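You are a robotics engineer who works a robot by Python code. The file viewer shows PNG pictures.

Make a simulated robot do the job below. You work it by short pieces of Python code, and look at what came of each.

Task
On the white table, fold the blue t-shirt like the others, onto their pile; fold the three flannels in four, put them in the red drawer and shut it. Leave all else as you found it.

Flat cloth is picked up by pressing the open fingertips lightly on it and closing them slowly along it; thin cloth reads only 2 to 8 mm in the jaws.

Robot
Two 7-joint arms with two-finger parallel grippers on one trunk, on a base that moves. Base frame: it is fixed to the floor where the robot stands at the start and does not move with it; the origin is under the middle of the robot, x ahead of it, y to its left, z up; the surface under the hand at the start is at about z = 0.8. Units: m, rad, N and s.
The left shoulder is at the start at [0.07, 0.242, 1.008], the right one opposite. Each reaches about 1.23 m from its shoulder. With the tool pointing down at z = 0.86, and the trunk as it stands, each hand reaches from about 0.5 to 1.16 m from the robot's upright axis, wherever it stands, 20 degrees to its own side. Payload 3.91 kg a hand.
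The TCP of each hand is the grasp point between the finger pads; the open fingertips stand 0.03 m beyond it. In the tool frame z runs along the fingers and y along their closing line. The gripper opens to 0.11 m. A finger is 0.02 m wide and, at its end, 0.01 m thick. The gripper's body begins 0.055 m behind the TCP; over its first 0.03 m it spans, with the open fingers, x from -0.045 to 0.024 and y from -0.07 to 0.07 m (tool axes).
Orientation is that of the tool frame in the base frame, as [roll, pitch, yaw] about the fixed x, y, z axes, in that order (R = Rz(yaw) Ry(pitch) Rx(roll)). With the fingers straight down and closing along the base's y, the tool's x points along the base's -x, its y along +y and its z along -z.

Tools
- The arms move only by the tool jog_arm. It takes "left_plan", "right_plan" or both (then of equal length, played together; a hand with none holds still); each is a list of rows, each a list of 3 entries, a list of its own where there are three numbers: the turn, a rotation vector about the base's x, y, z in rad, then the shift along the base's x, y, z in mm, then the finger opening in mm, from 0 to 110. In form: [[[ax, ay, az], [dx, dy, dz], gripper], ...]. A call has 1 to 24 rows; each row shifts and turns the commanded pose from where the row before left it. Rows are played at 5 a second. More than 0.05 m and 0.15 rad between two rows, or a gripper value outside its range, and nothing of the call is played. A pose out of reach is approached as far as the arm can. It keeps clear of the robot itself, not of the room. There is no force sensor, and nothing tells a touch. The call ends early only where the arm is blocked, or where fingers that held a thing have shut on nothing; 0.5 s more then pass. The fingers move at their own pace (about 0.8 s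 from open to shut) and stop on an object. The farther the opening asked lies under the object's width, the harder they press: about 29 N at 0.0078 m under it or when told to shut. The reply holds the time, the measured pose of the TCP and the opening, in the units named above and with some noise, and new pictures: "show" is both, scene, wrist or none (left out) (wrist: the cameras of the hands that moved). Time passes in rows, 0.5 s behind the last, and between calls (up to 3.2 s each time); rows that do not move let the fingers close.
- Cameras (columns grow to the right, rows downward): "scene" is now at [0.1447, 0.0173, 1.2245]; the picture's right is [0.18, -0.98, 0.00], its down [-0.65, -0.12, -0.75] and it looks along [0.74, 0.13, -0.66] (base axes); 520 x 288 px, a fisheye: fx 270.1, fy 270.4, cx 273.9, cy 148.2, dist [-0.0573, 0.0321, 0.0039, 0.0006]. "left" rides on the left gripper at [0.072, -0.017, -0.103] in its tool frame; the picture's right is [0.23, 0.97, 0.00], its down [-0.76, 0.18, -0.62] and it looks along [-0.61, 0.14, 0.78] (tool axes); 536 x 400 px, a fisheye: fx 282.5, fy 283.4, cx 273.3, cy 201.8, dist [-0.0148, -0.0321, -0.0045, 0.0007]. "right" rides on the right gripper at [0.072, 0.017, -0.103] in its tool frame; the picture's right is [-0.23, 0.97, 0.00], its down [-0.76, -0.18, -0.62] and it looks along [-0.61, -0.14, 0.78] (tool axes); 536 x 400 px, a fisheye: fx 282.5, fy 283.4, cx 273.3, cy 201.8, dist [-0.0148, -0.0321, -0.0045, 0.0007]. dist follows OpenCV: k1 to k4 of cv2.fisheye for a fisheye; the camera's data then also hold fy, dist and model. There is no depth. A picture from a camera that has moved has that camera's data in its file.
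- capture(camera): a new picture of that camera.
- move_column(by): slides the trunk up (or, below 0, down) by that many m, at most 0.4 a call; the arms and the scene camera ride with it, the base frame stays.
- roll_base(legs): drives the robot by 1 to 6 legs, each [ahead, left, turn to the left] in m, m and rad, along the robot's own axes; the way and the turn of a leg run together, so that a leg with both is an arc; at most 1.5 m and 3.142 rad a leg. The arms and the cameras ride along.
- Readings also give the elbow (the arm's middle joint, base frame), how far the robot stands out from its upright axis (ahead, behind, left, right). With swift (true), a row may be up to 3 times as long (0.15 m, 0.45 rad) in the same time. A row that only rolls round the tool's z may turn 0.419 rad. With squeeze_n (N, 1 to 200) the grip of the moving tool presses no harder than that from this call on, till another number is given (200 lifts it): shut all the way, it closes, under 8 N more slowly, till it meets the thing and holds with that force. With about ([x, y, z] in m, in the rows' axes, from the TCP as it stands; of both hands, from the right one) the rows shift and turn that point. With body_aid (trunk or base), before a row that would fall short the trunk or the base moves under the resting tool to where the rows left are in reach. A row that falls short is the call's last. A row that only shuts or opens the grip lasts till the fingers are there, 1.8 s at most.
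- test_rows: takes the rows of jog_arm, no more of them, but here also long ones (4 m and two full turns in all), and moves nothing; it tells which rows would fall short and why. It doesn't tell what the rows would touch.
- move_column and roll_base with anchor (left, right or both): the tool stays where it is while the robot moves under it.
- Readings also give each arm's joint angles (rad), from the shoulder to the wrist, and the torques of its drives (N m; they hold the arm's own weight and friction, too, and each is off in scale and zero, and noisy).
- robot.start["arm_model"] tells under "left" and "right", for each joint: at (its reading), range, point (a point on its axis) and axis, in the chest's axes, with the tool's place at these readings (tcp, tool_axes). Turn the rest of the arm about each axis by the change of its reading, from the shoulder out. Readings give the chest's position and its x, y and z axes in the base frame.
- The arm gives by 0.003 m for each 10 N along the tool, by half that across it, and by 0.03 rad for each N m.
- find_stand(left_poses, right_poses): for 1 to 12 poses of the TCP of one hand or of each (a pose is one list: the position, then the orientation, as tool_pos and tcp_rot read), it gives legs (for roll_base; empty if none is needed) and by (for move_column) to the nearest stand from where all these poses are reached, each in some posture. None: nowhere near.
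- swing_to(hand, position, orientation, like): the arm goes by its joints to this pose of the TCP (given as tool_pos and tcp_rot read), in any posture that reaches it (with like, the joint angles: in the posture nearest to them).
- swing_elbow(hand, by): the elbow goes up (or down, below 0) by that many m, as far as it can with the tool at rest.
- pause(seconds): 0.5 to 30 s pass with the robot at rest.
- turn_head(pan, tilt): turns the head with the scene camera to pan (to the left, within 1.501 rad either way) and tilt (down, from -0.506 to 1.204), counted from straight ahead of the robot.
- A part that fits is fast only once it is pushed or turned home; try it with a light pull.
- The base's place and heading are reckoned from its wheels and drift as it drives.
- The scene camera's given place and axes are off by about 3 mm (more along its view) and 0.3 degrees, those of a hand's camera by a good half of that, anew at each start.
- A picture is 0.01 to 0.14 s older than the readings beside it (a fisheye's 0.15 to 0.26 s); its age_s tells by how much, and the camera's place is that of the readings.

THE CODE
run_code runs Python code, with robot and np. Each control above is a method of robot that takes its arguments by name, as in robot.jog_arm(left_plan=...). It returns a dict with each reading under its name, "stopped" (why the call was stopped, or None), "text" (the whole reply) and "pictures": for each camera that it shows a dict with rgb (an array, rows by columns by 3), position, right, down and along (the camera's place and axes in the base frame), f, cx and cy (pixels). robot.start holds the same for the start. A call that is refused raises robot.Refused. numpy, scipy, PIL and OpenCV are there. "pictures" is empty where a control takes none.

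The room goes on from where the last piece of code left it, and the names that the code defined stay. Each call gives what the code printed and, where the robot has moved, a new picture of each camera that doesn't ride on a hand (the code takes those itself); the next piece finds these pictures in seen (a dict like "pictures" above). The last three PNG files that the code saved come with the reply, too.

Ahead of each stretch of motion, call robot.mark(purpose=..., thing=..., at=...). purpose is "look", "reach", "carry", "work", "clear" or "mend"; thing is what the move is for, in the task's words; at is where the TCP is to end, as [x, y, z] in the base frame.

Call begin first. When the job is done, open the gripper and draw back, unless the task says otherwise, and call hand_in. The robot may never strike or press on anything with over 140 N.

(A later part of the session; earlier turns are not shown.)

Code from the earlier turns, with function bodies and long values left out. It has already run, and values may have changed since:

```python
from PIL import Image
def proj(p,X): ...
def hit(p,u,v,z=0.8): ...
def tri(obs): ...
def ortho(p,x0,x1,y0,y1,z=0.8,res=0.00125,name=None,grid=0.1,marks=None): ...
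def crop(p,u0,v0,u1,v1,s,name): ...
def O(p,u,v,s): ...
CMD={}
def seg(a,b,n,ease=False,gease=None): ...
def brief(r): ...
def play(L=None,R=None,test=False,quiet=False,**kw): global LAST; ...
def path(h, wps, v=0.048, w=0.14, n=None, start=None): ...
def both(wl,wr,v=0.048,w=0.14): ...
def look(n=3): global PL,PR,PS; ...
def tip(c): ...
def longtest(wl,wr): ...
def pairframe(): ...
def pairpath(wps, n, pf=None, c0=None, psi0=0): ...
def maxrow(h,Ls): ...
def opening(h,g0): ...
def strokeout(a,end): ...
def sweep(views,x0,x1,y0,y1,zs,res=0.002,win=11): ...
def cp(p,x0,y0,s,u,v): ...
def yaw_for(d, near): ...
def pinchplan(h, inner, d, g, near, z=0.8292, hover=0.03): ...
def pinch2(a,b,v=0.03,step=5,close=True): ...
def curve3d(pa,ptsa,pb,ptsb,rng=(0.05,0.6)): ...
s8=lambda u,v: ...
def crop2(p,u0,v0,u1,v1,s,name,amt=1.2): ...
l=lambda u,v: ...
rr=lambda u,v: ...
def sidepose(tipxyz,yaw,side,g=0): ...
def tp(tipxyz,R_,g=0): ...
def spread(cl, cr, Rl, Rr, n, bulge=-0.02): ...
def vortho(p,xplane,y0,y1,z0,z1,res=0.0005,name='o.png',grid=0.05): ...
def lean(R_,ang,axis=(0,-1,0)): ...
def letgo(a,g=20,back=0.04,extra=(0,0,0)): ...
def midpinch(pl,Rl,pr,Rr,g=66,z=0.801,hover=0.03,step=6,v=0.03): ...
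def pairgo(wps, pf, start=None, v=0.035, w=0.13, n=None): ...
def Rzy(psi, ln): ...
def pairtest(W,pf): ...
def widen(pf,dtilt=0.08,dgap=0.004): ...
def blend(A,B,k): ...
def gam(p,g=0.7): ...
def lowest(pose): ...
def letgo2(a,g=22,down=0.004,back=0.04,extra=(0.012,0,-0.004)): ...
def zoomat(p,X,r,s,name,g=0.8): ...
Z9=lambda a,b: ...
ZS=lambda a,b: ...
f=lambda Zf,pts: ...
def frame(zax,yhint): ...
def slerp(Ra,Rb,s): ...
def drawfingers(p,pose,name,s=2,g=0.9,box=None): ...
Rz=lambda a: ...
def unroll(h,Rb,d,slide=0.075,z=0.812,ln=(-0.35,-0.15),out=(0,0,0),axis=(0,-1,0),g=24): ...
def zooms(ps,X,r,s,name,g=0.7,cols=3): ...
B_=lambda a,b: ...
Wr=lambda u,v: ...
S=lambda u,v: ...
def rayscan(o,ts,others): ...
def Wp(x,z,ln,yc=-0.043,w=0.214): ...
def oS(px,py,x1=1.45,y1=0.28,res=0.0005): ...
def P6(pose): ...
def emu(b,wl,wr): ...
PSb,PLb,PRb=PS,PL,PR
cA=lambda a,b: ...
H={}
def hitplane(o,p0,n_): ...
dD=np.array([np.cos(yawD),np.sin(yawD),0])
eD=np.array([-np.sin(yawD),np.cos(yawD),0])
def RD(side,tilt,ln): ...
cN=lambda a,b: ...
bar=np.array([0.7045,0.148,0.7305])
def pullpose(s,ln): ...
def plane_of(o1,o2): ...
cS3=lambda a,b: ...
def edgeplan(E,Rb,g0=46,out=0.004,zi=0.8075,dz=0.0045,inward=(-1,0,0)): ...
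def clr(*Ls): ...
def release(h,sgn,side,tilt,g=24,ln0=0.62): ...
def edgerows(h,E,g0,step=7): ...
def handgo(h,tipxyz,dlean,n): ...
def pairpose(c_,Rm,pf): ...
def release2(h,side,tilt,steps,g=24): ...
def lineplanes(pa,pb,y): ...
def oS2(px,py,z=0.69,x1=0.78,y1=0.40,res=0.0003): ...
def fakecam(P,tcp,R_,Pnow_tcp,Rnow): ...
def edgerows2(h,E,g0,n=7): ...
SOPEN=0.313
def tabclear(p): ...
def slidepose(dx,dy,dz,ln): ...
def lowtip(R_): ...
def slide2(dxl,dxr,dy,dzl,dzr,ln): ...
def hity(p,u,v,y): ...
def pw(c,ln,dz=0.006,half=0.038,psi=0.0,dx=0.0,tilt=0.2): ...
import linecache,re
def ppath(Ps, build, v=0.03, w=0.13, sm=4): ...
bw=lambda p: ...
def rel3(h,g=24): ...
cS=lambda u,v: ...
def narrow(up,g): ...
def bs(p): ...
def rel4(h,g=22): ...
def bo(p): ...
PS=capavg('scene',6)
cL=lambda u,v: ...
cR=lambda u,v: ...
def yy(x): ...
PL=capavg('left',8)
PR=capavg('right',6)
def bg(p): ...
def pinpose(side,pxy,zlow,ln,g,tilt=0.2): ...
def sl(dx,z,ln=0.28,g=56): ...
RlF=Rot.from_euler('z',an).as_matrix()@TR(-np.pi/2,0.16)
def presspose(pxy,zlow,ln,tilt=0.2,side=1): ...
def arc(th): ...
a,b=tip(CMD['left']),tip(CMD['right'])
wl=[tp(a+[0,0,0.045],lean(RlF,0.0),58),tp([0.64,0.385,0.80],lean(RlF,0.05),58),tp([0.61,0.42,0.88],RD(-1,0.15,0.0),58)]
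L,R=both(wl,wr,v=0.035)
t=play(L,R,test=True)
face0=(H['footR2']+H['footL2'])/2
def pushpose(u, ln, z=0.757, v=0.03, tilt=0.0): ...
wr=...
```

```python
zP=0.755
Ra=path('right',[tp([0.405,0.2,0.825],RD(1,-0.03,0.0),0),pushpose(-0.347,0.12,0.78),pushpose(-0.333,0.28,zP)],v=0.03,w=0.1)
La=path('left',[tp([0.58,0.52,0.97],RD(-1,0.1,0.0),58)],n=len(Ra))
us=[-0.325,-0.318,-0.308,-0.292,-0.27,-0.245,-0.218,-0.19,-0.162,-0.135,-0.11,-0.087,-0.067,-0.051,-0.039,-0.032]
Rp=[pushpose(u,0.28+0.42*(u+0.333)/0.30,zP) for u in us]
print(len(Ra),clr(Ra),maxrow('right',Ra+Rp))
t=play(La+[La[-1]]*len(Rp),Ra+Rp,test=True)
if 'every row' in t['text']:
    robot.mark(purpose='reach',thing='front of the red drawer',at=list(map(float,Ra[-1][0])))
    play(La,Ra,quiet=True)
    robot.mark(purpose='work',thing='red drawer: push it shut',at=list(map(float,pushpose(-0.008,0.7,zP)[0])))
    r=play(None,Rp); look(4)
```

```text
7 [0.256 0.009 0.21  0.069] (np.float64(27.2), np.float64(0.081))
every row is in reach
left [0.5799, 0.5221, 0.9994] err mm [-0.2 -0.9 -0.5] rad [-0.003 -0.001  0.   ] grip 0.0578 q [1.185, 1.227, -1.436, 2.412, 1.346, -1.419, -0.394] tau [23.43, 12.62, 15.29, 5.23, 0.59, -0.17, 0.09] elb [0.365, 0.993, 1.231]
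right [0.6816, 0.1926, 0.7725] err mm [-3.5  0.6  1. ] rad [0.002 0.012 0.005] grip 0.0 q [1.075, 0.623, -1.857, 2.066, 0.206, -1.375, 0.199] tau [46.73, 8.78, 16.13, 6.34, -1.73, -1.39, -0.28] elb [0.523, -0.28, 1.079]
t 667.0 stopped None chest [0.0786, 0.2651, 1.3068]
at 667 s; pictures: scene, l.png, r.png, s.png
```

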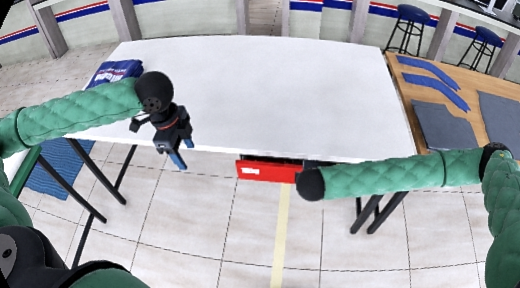

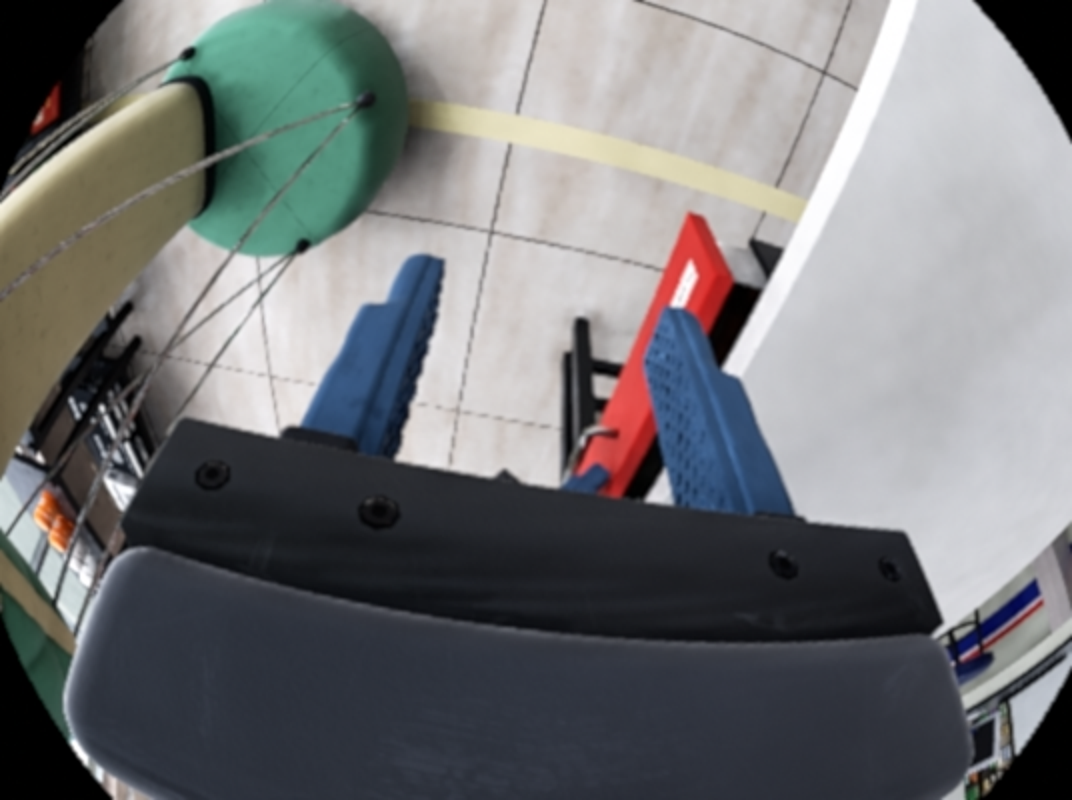

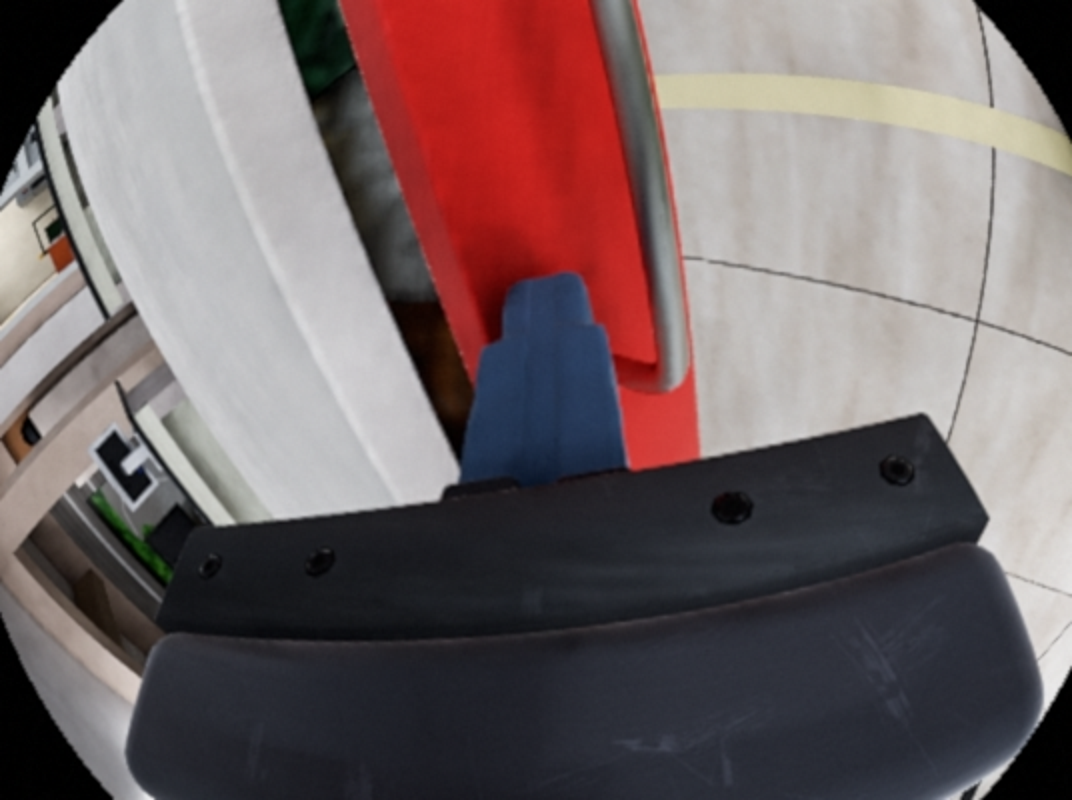

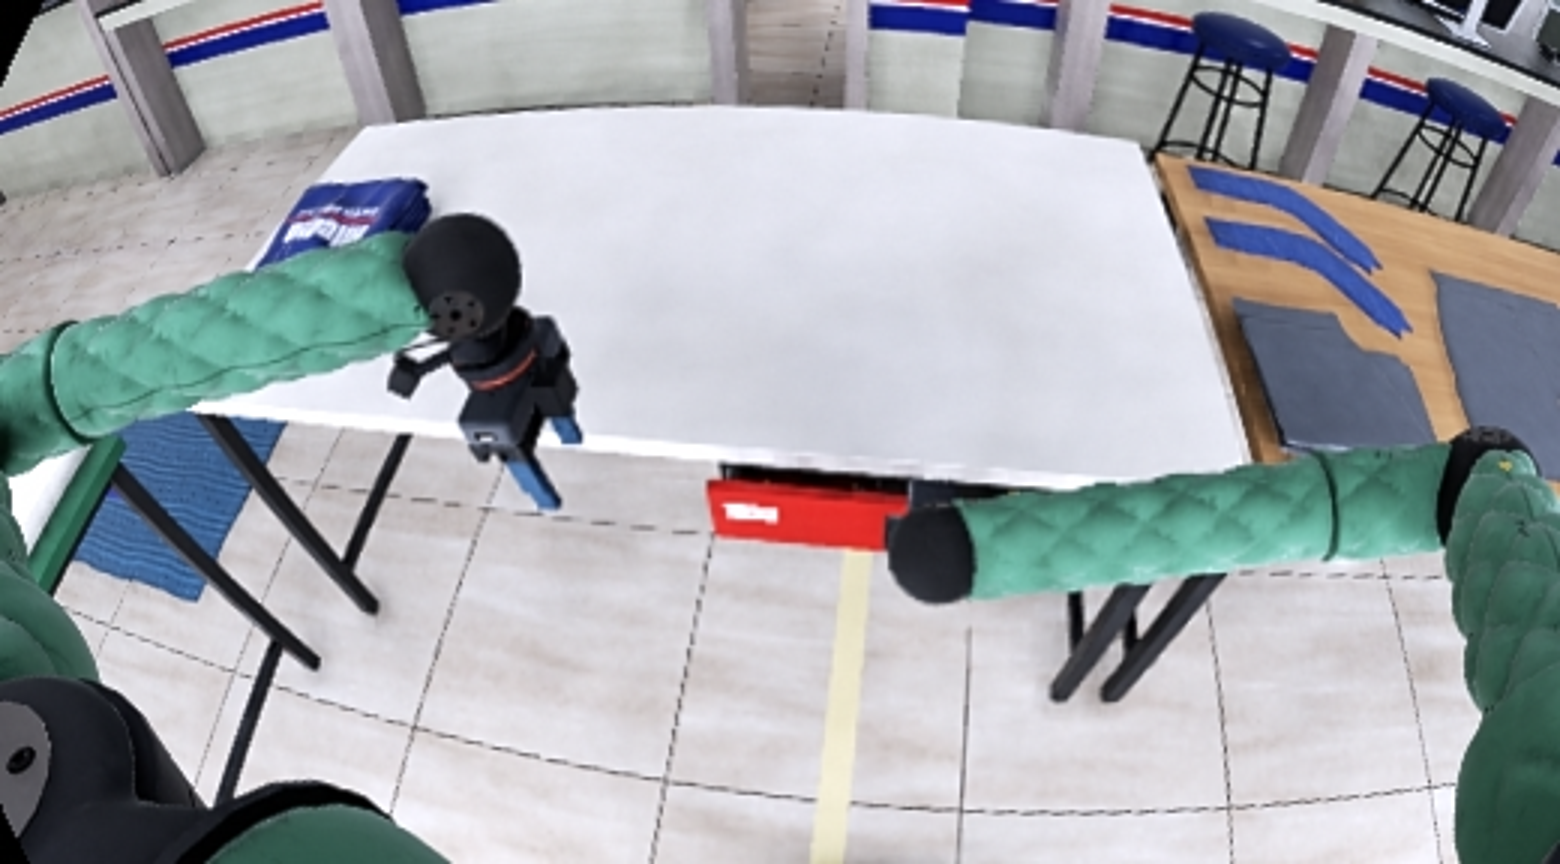

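```python
u0=-0.032
for u1,n in [(-0.008,4),(-0.002,2),(0.003,2),(0.007,2)]:
    R=[pushpose(u,0.7,zP) for u in np.linspace(u0,u1,n+1)[1:]]
    r=play(None,R,quiet=True); u0=u1
    err=np.array(r['right_tool_pos'])-CMD['right'][0]
    print(u1,(err*1000).round(1),'x',r['right_tool_pos'],r['right_joint torques'],r['stopped'])
    if err@dD<-0.0062 or r['stopped']: break
look(4)
```

```text
-0.008 [-3.7  0.6  1. ] x [0.7054, 0.1918, 0.7725] [45.32, 7.82, 17.57, 6.52, -2.01, -0.98, -0.31] None
-0.002 [-3.4  0.6  1. ] x [0.7117, 0.1916, 0.7725] [47.78, 8.24, 17.2, 5.93, -1.64, -1.28, -0.17] None
0.003 [-7.4  0.8  1.1] x [0.7127, 0.1916, 0.7726] [51.79, 8.4, 20.37, 1.04, -3.31, -1.27, -0.39] None
at 670 s; pictures: scene, l.png, r.png, s.png
```

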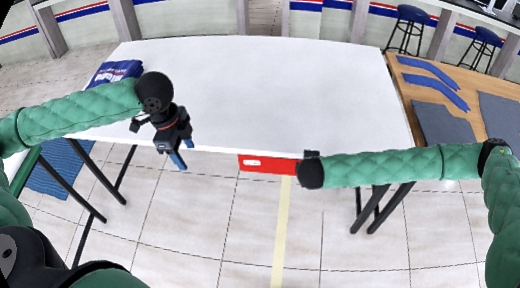

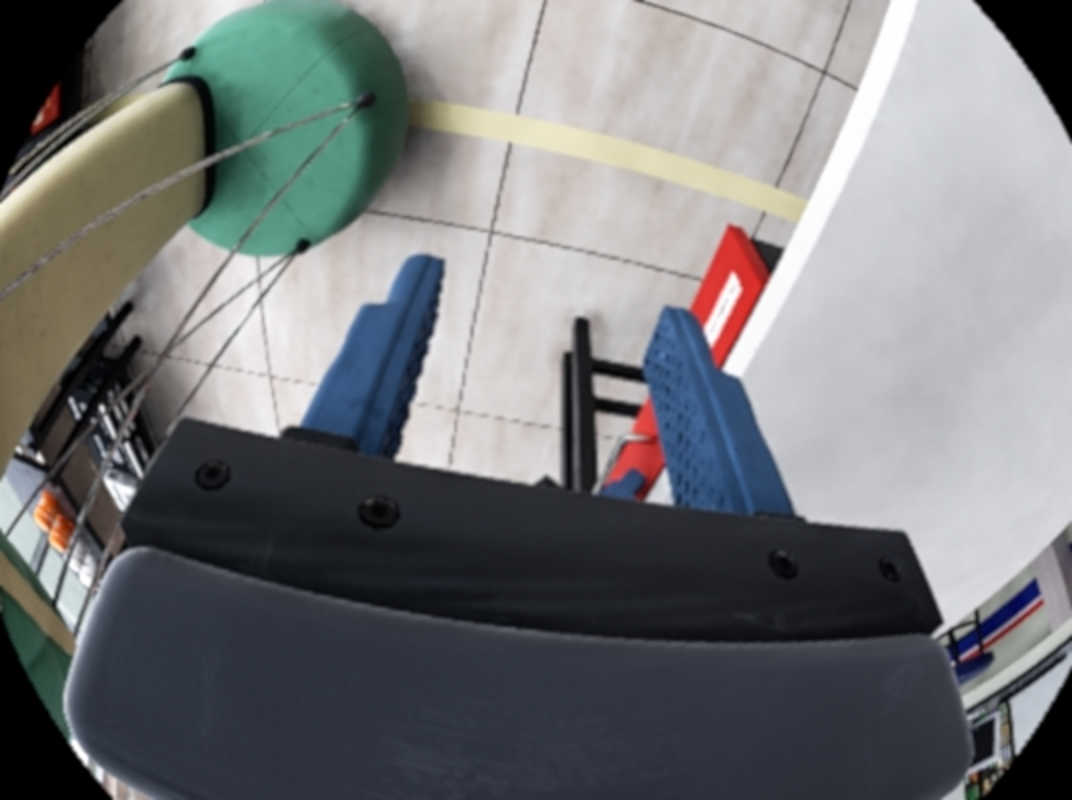

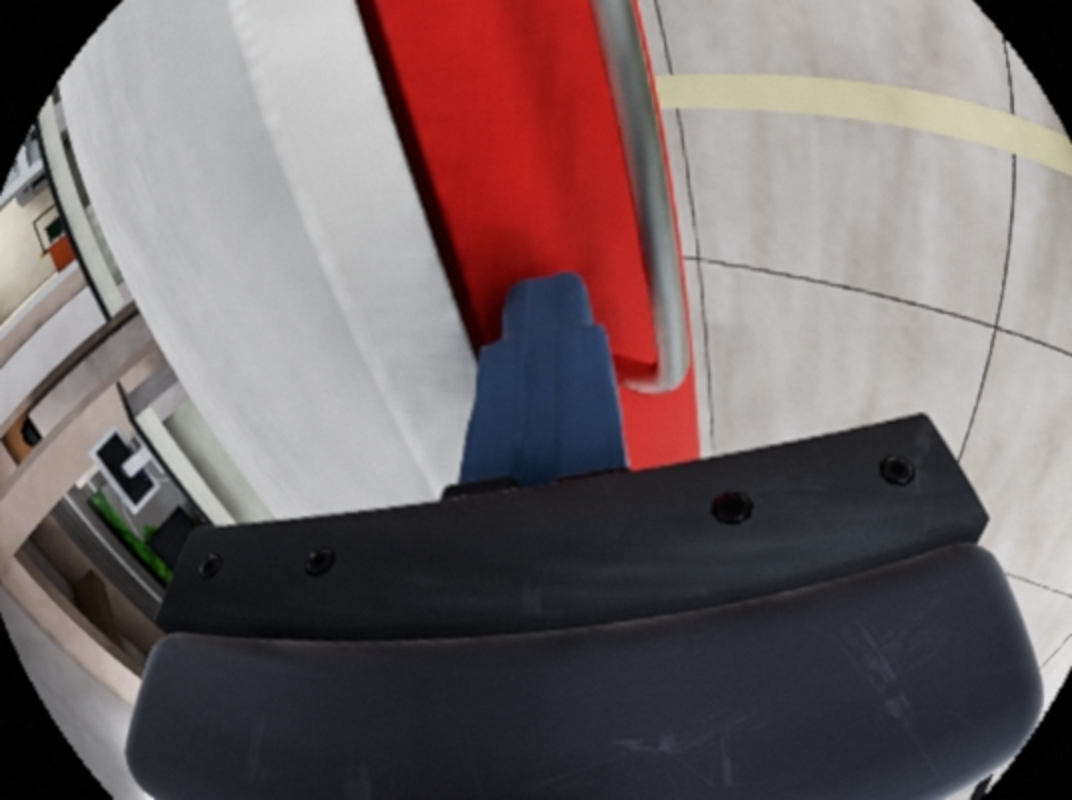

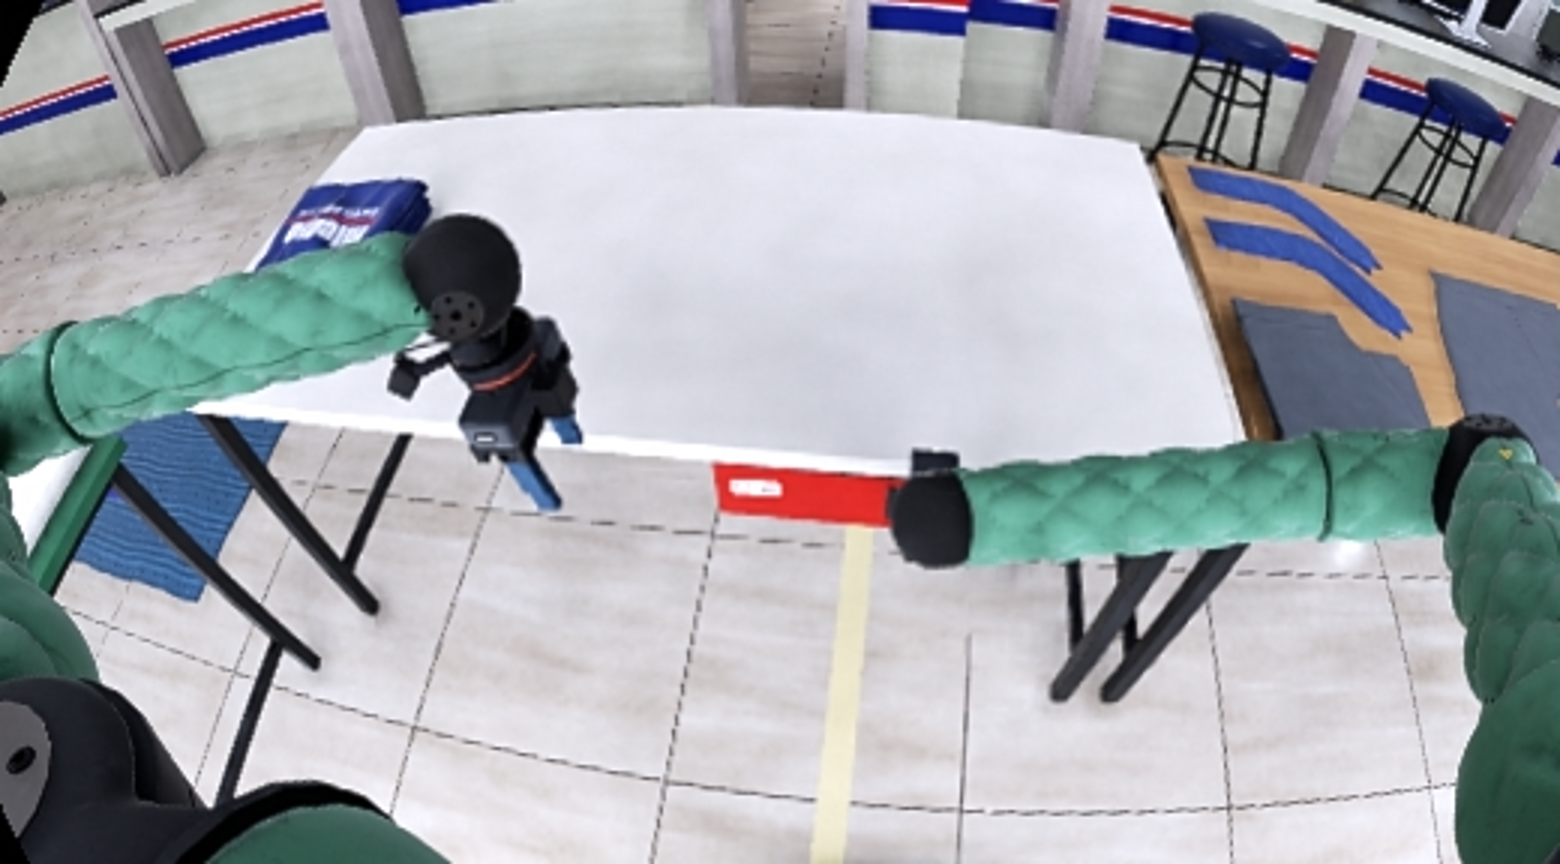

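```python
a=CMD['right']; b=tip(a)
wr=[tp(b+[-0.03,0,0.018],RD(1,0,0.68),0),tp([0.65,0.13,0.86],RD(1,0.03,0.45),40),tp([0.58,-0.02,0.97],RD(1,0.1,0.1),80)]
R=path('right',wr,v=0.04)
L=seg(CMD['left'],[CMD['left'][0],CMD['left'][1],80],len(R))
print(len(R),maxrow('right',R))
t=play(L,R,test=True)
if 'every row' in t['text']:
    robot.mark(purpose='clear',thing='red drawer',at=list(map(float,R[-1][0])))
    r=play(L,R); look(6)
    A=vortho(gam(PSb,0.8),0.738,-0.2,0.5,0.62,0.83,res=0.0006,name='a.png'); B=vortho(gam(PS,0.8),0.738,-0.2,0.5,0.62,0.83,res=0.0006,name='b.png')
    A=Image.open('a.png');B=Image.open('b.png'); W=Image.new('RGB',(A.width,A.height*2)); W.paste(A,(0,0)); W.paste(B,(0,A.height)); W.save('o.png')
    crop(PR,0,0,536,400,2,'r.png'); crop(PS,0,0,520,288,3,'s.png')
```

```text
11 (np.float64(36.1), np.float64(0.066))
every row is in reach
left [0.5798, 0.5218, 1.0004] err mm [-0.3 -1.2  0.5] rad [-0.001 -0.001  0.   ] grip 0.0808 q [1.185, 1.23, -1.433, 2.412, 1.349, -1.419, -0.4] tau [24.06, 13.49, 15.23, 4.74, 0.62, -0.24, 0.12] elb [0.363, 0.994, 1.231]
right [0.5765, -0.0237, 0.9997] err mm [-0.4 -0.8 -0. ] rad [ 0.005 -0.001 -0.004] grip 0.0798 q [1.407, 1.23, -1.686, 2.424, 1.264, -1.302, -0.342] tau [30.13, 5.37, 13.8, 5.68, 0.08, -0.1, -0.24] elb [0.329, -0.486, 1.268]
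t 673.1 stopped None chest [0.0781, 0.2624, 1.3062]
at 673 s; pictures: scene, o.png, r.png, s.png
```

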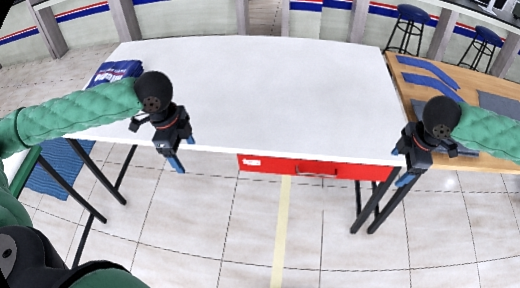

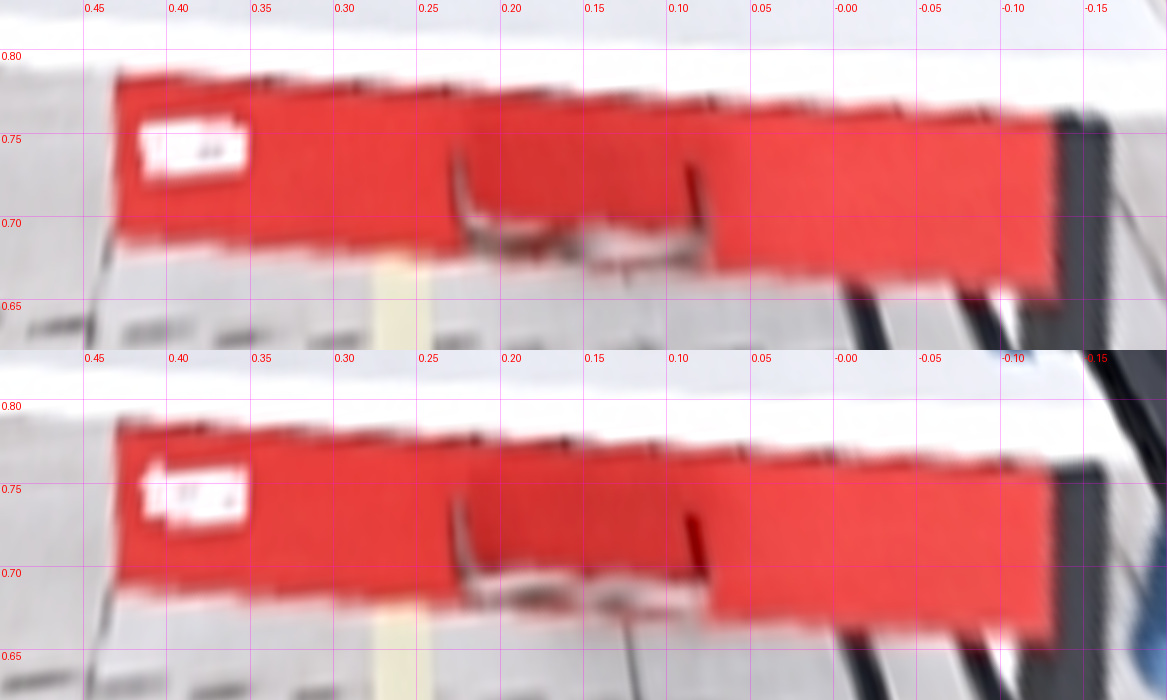

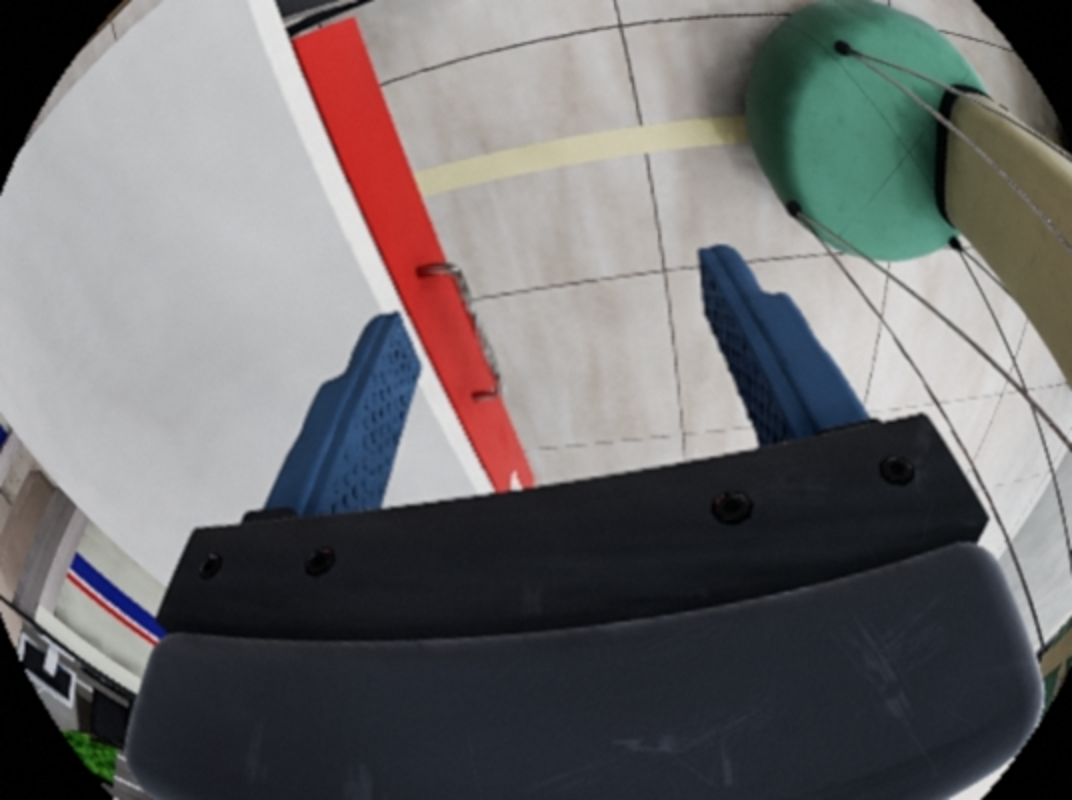

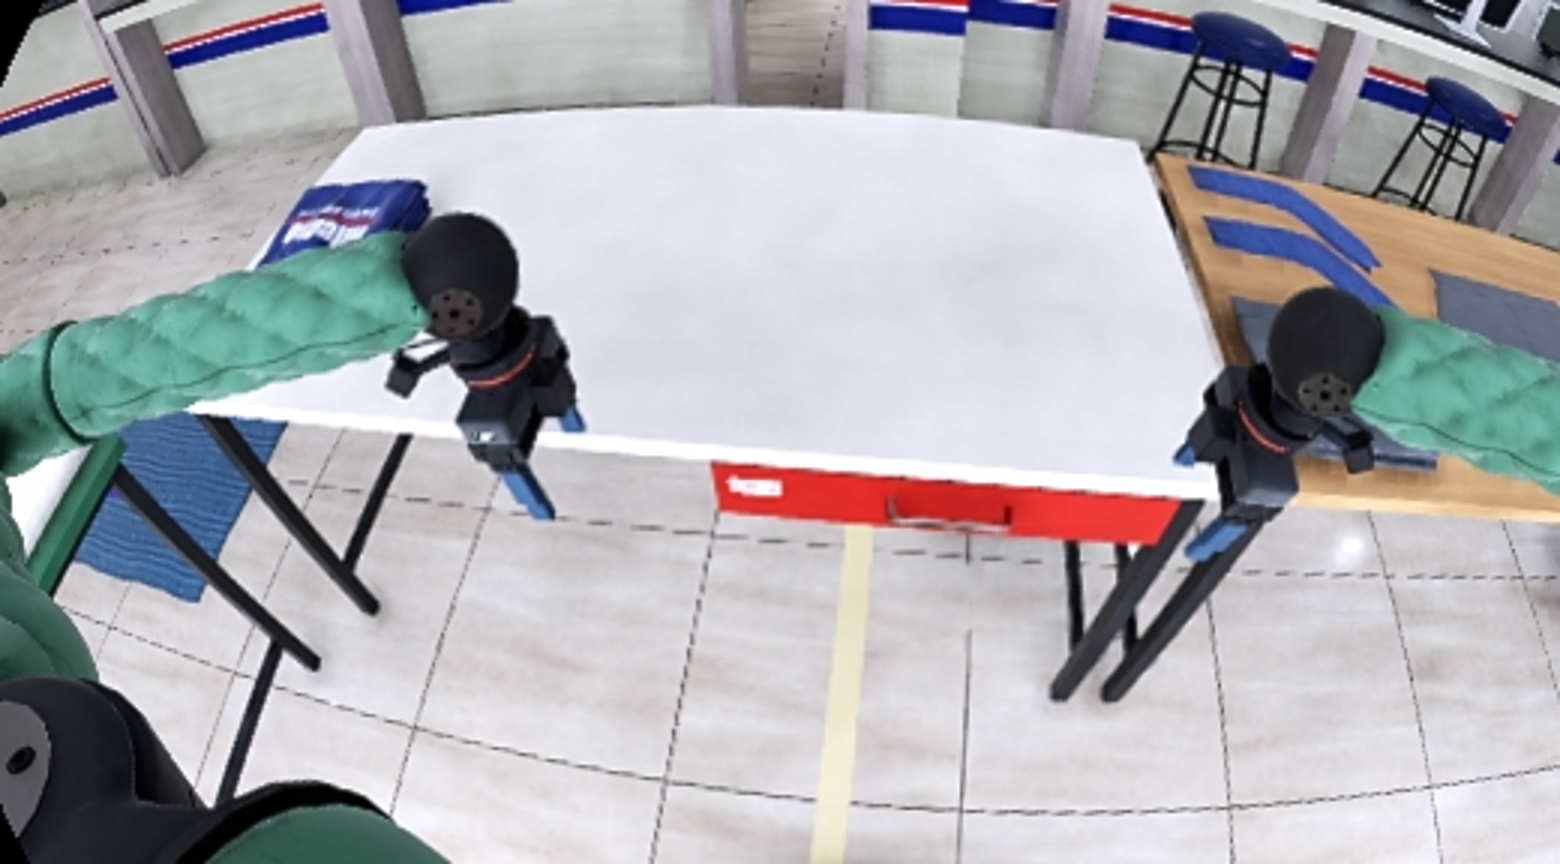

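Request:
hand_in()

```text
Handed in.
```

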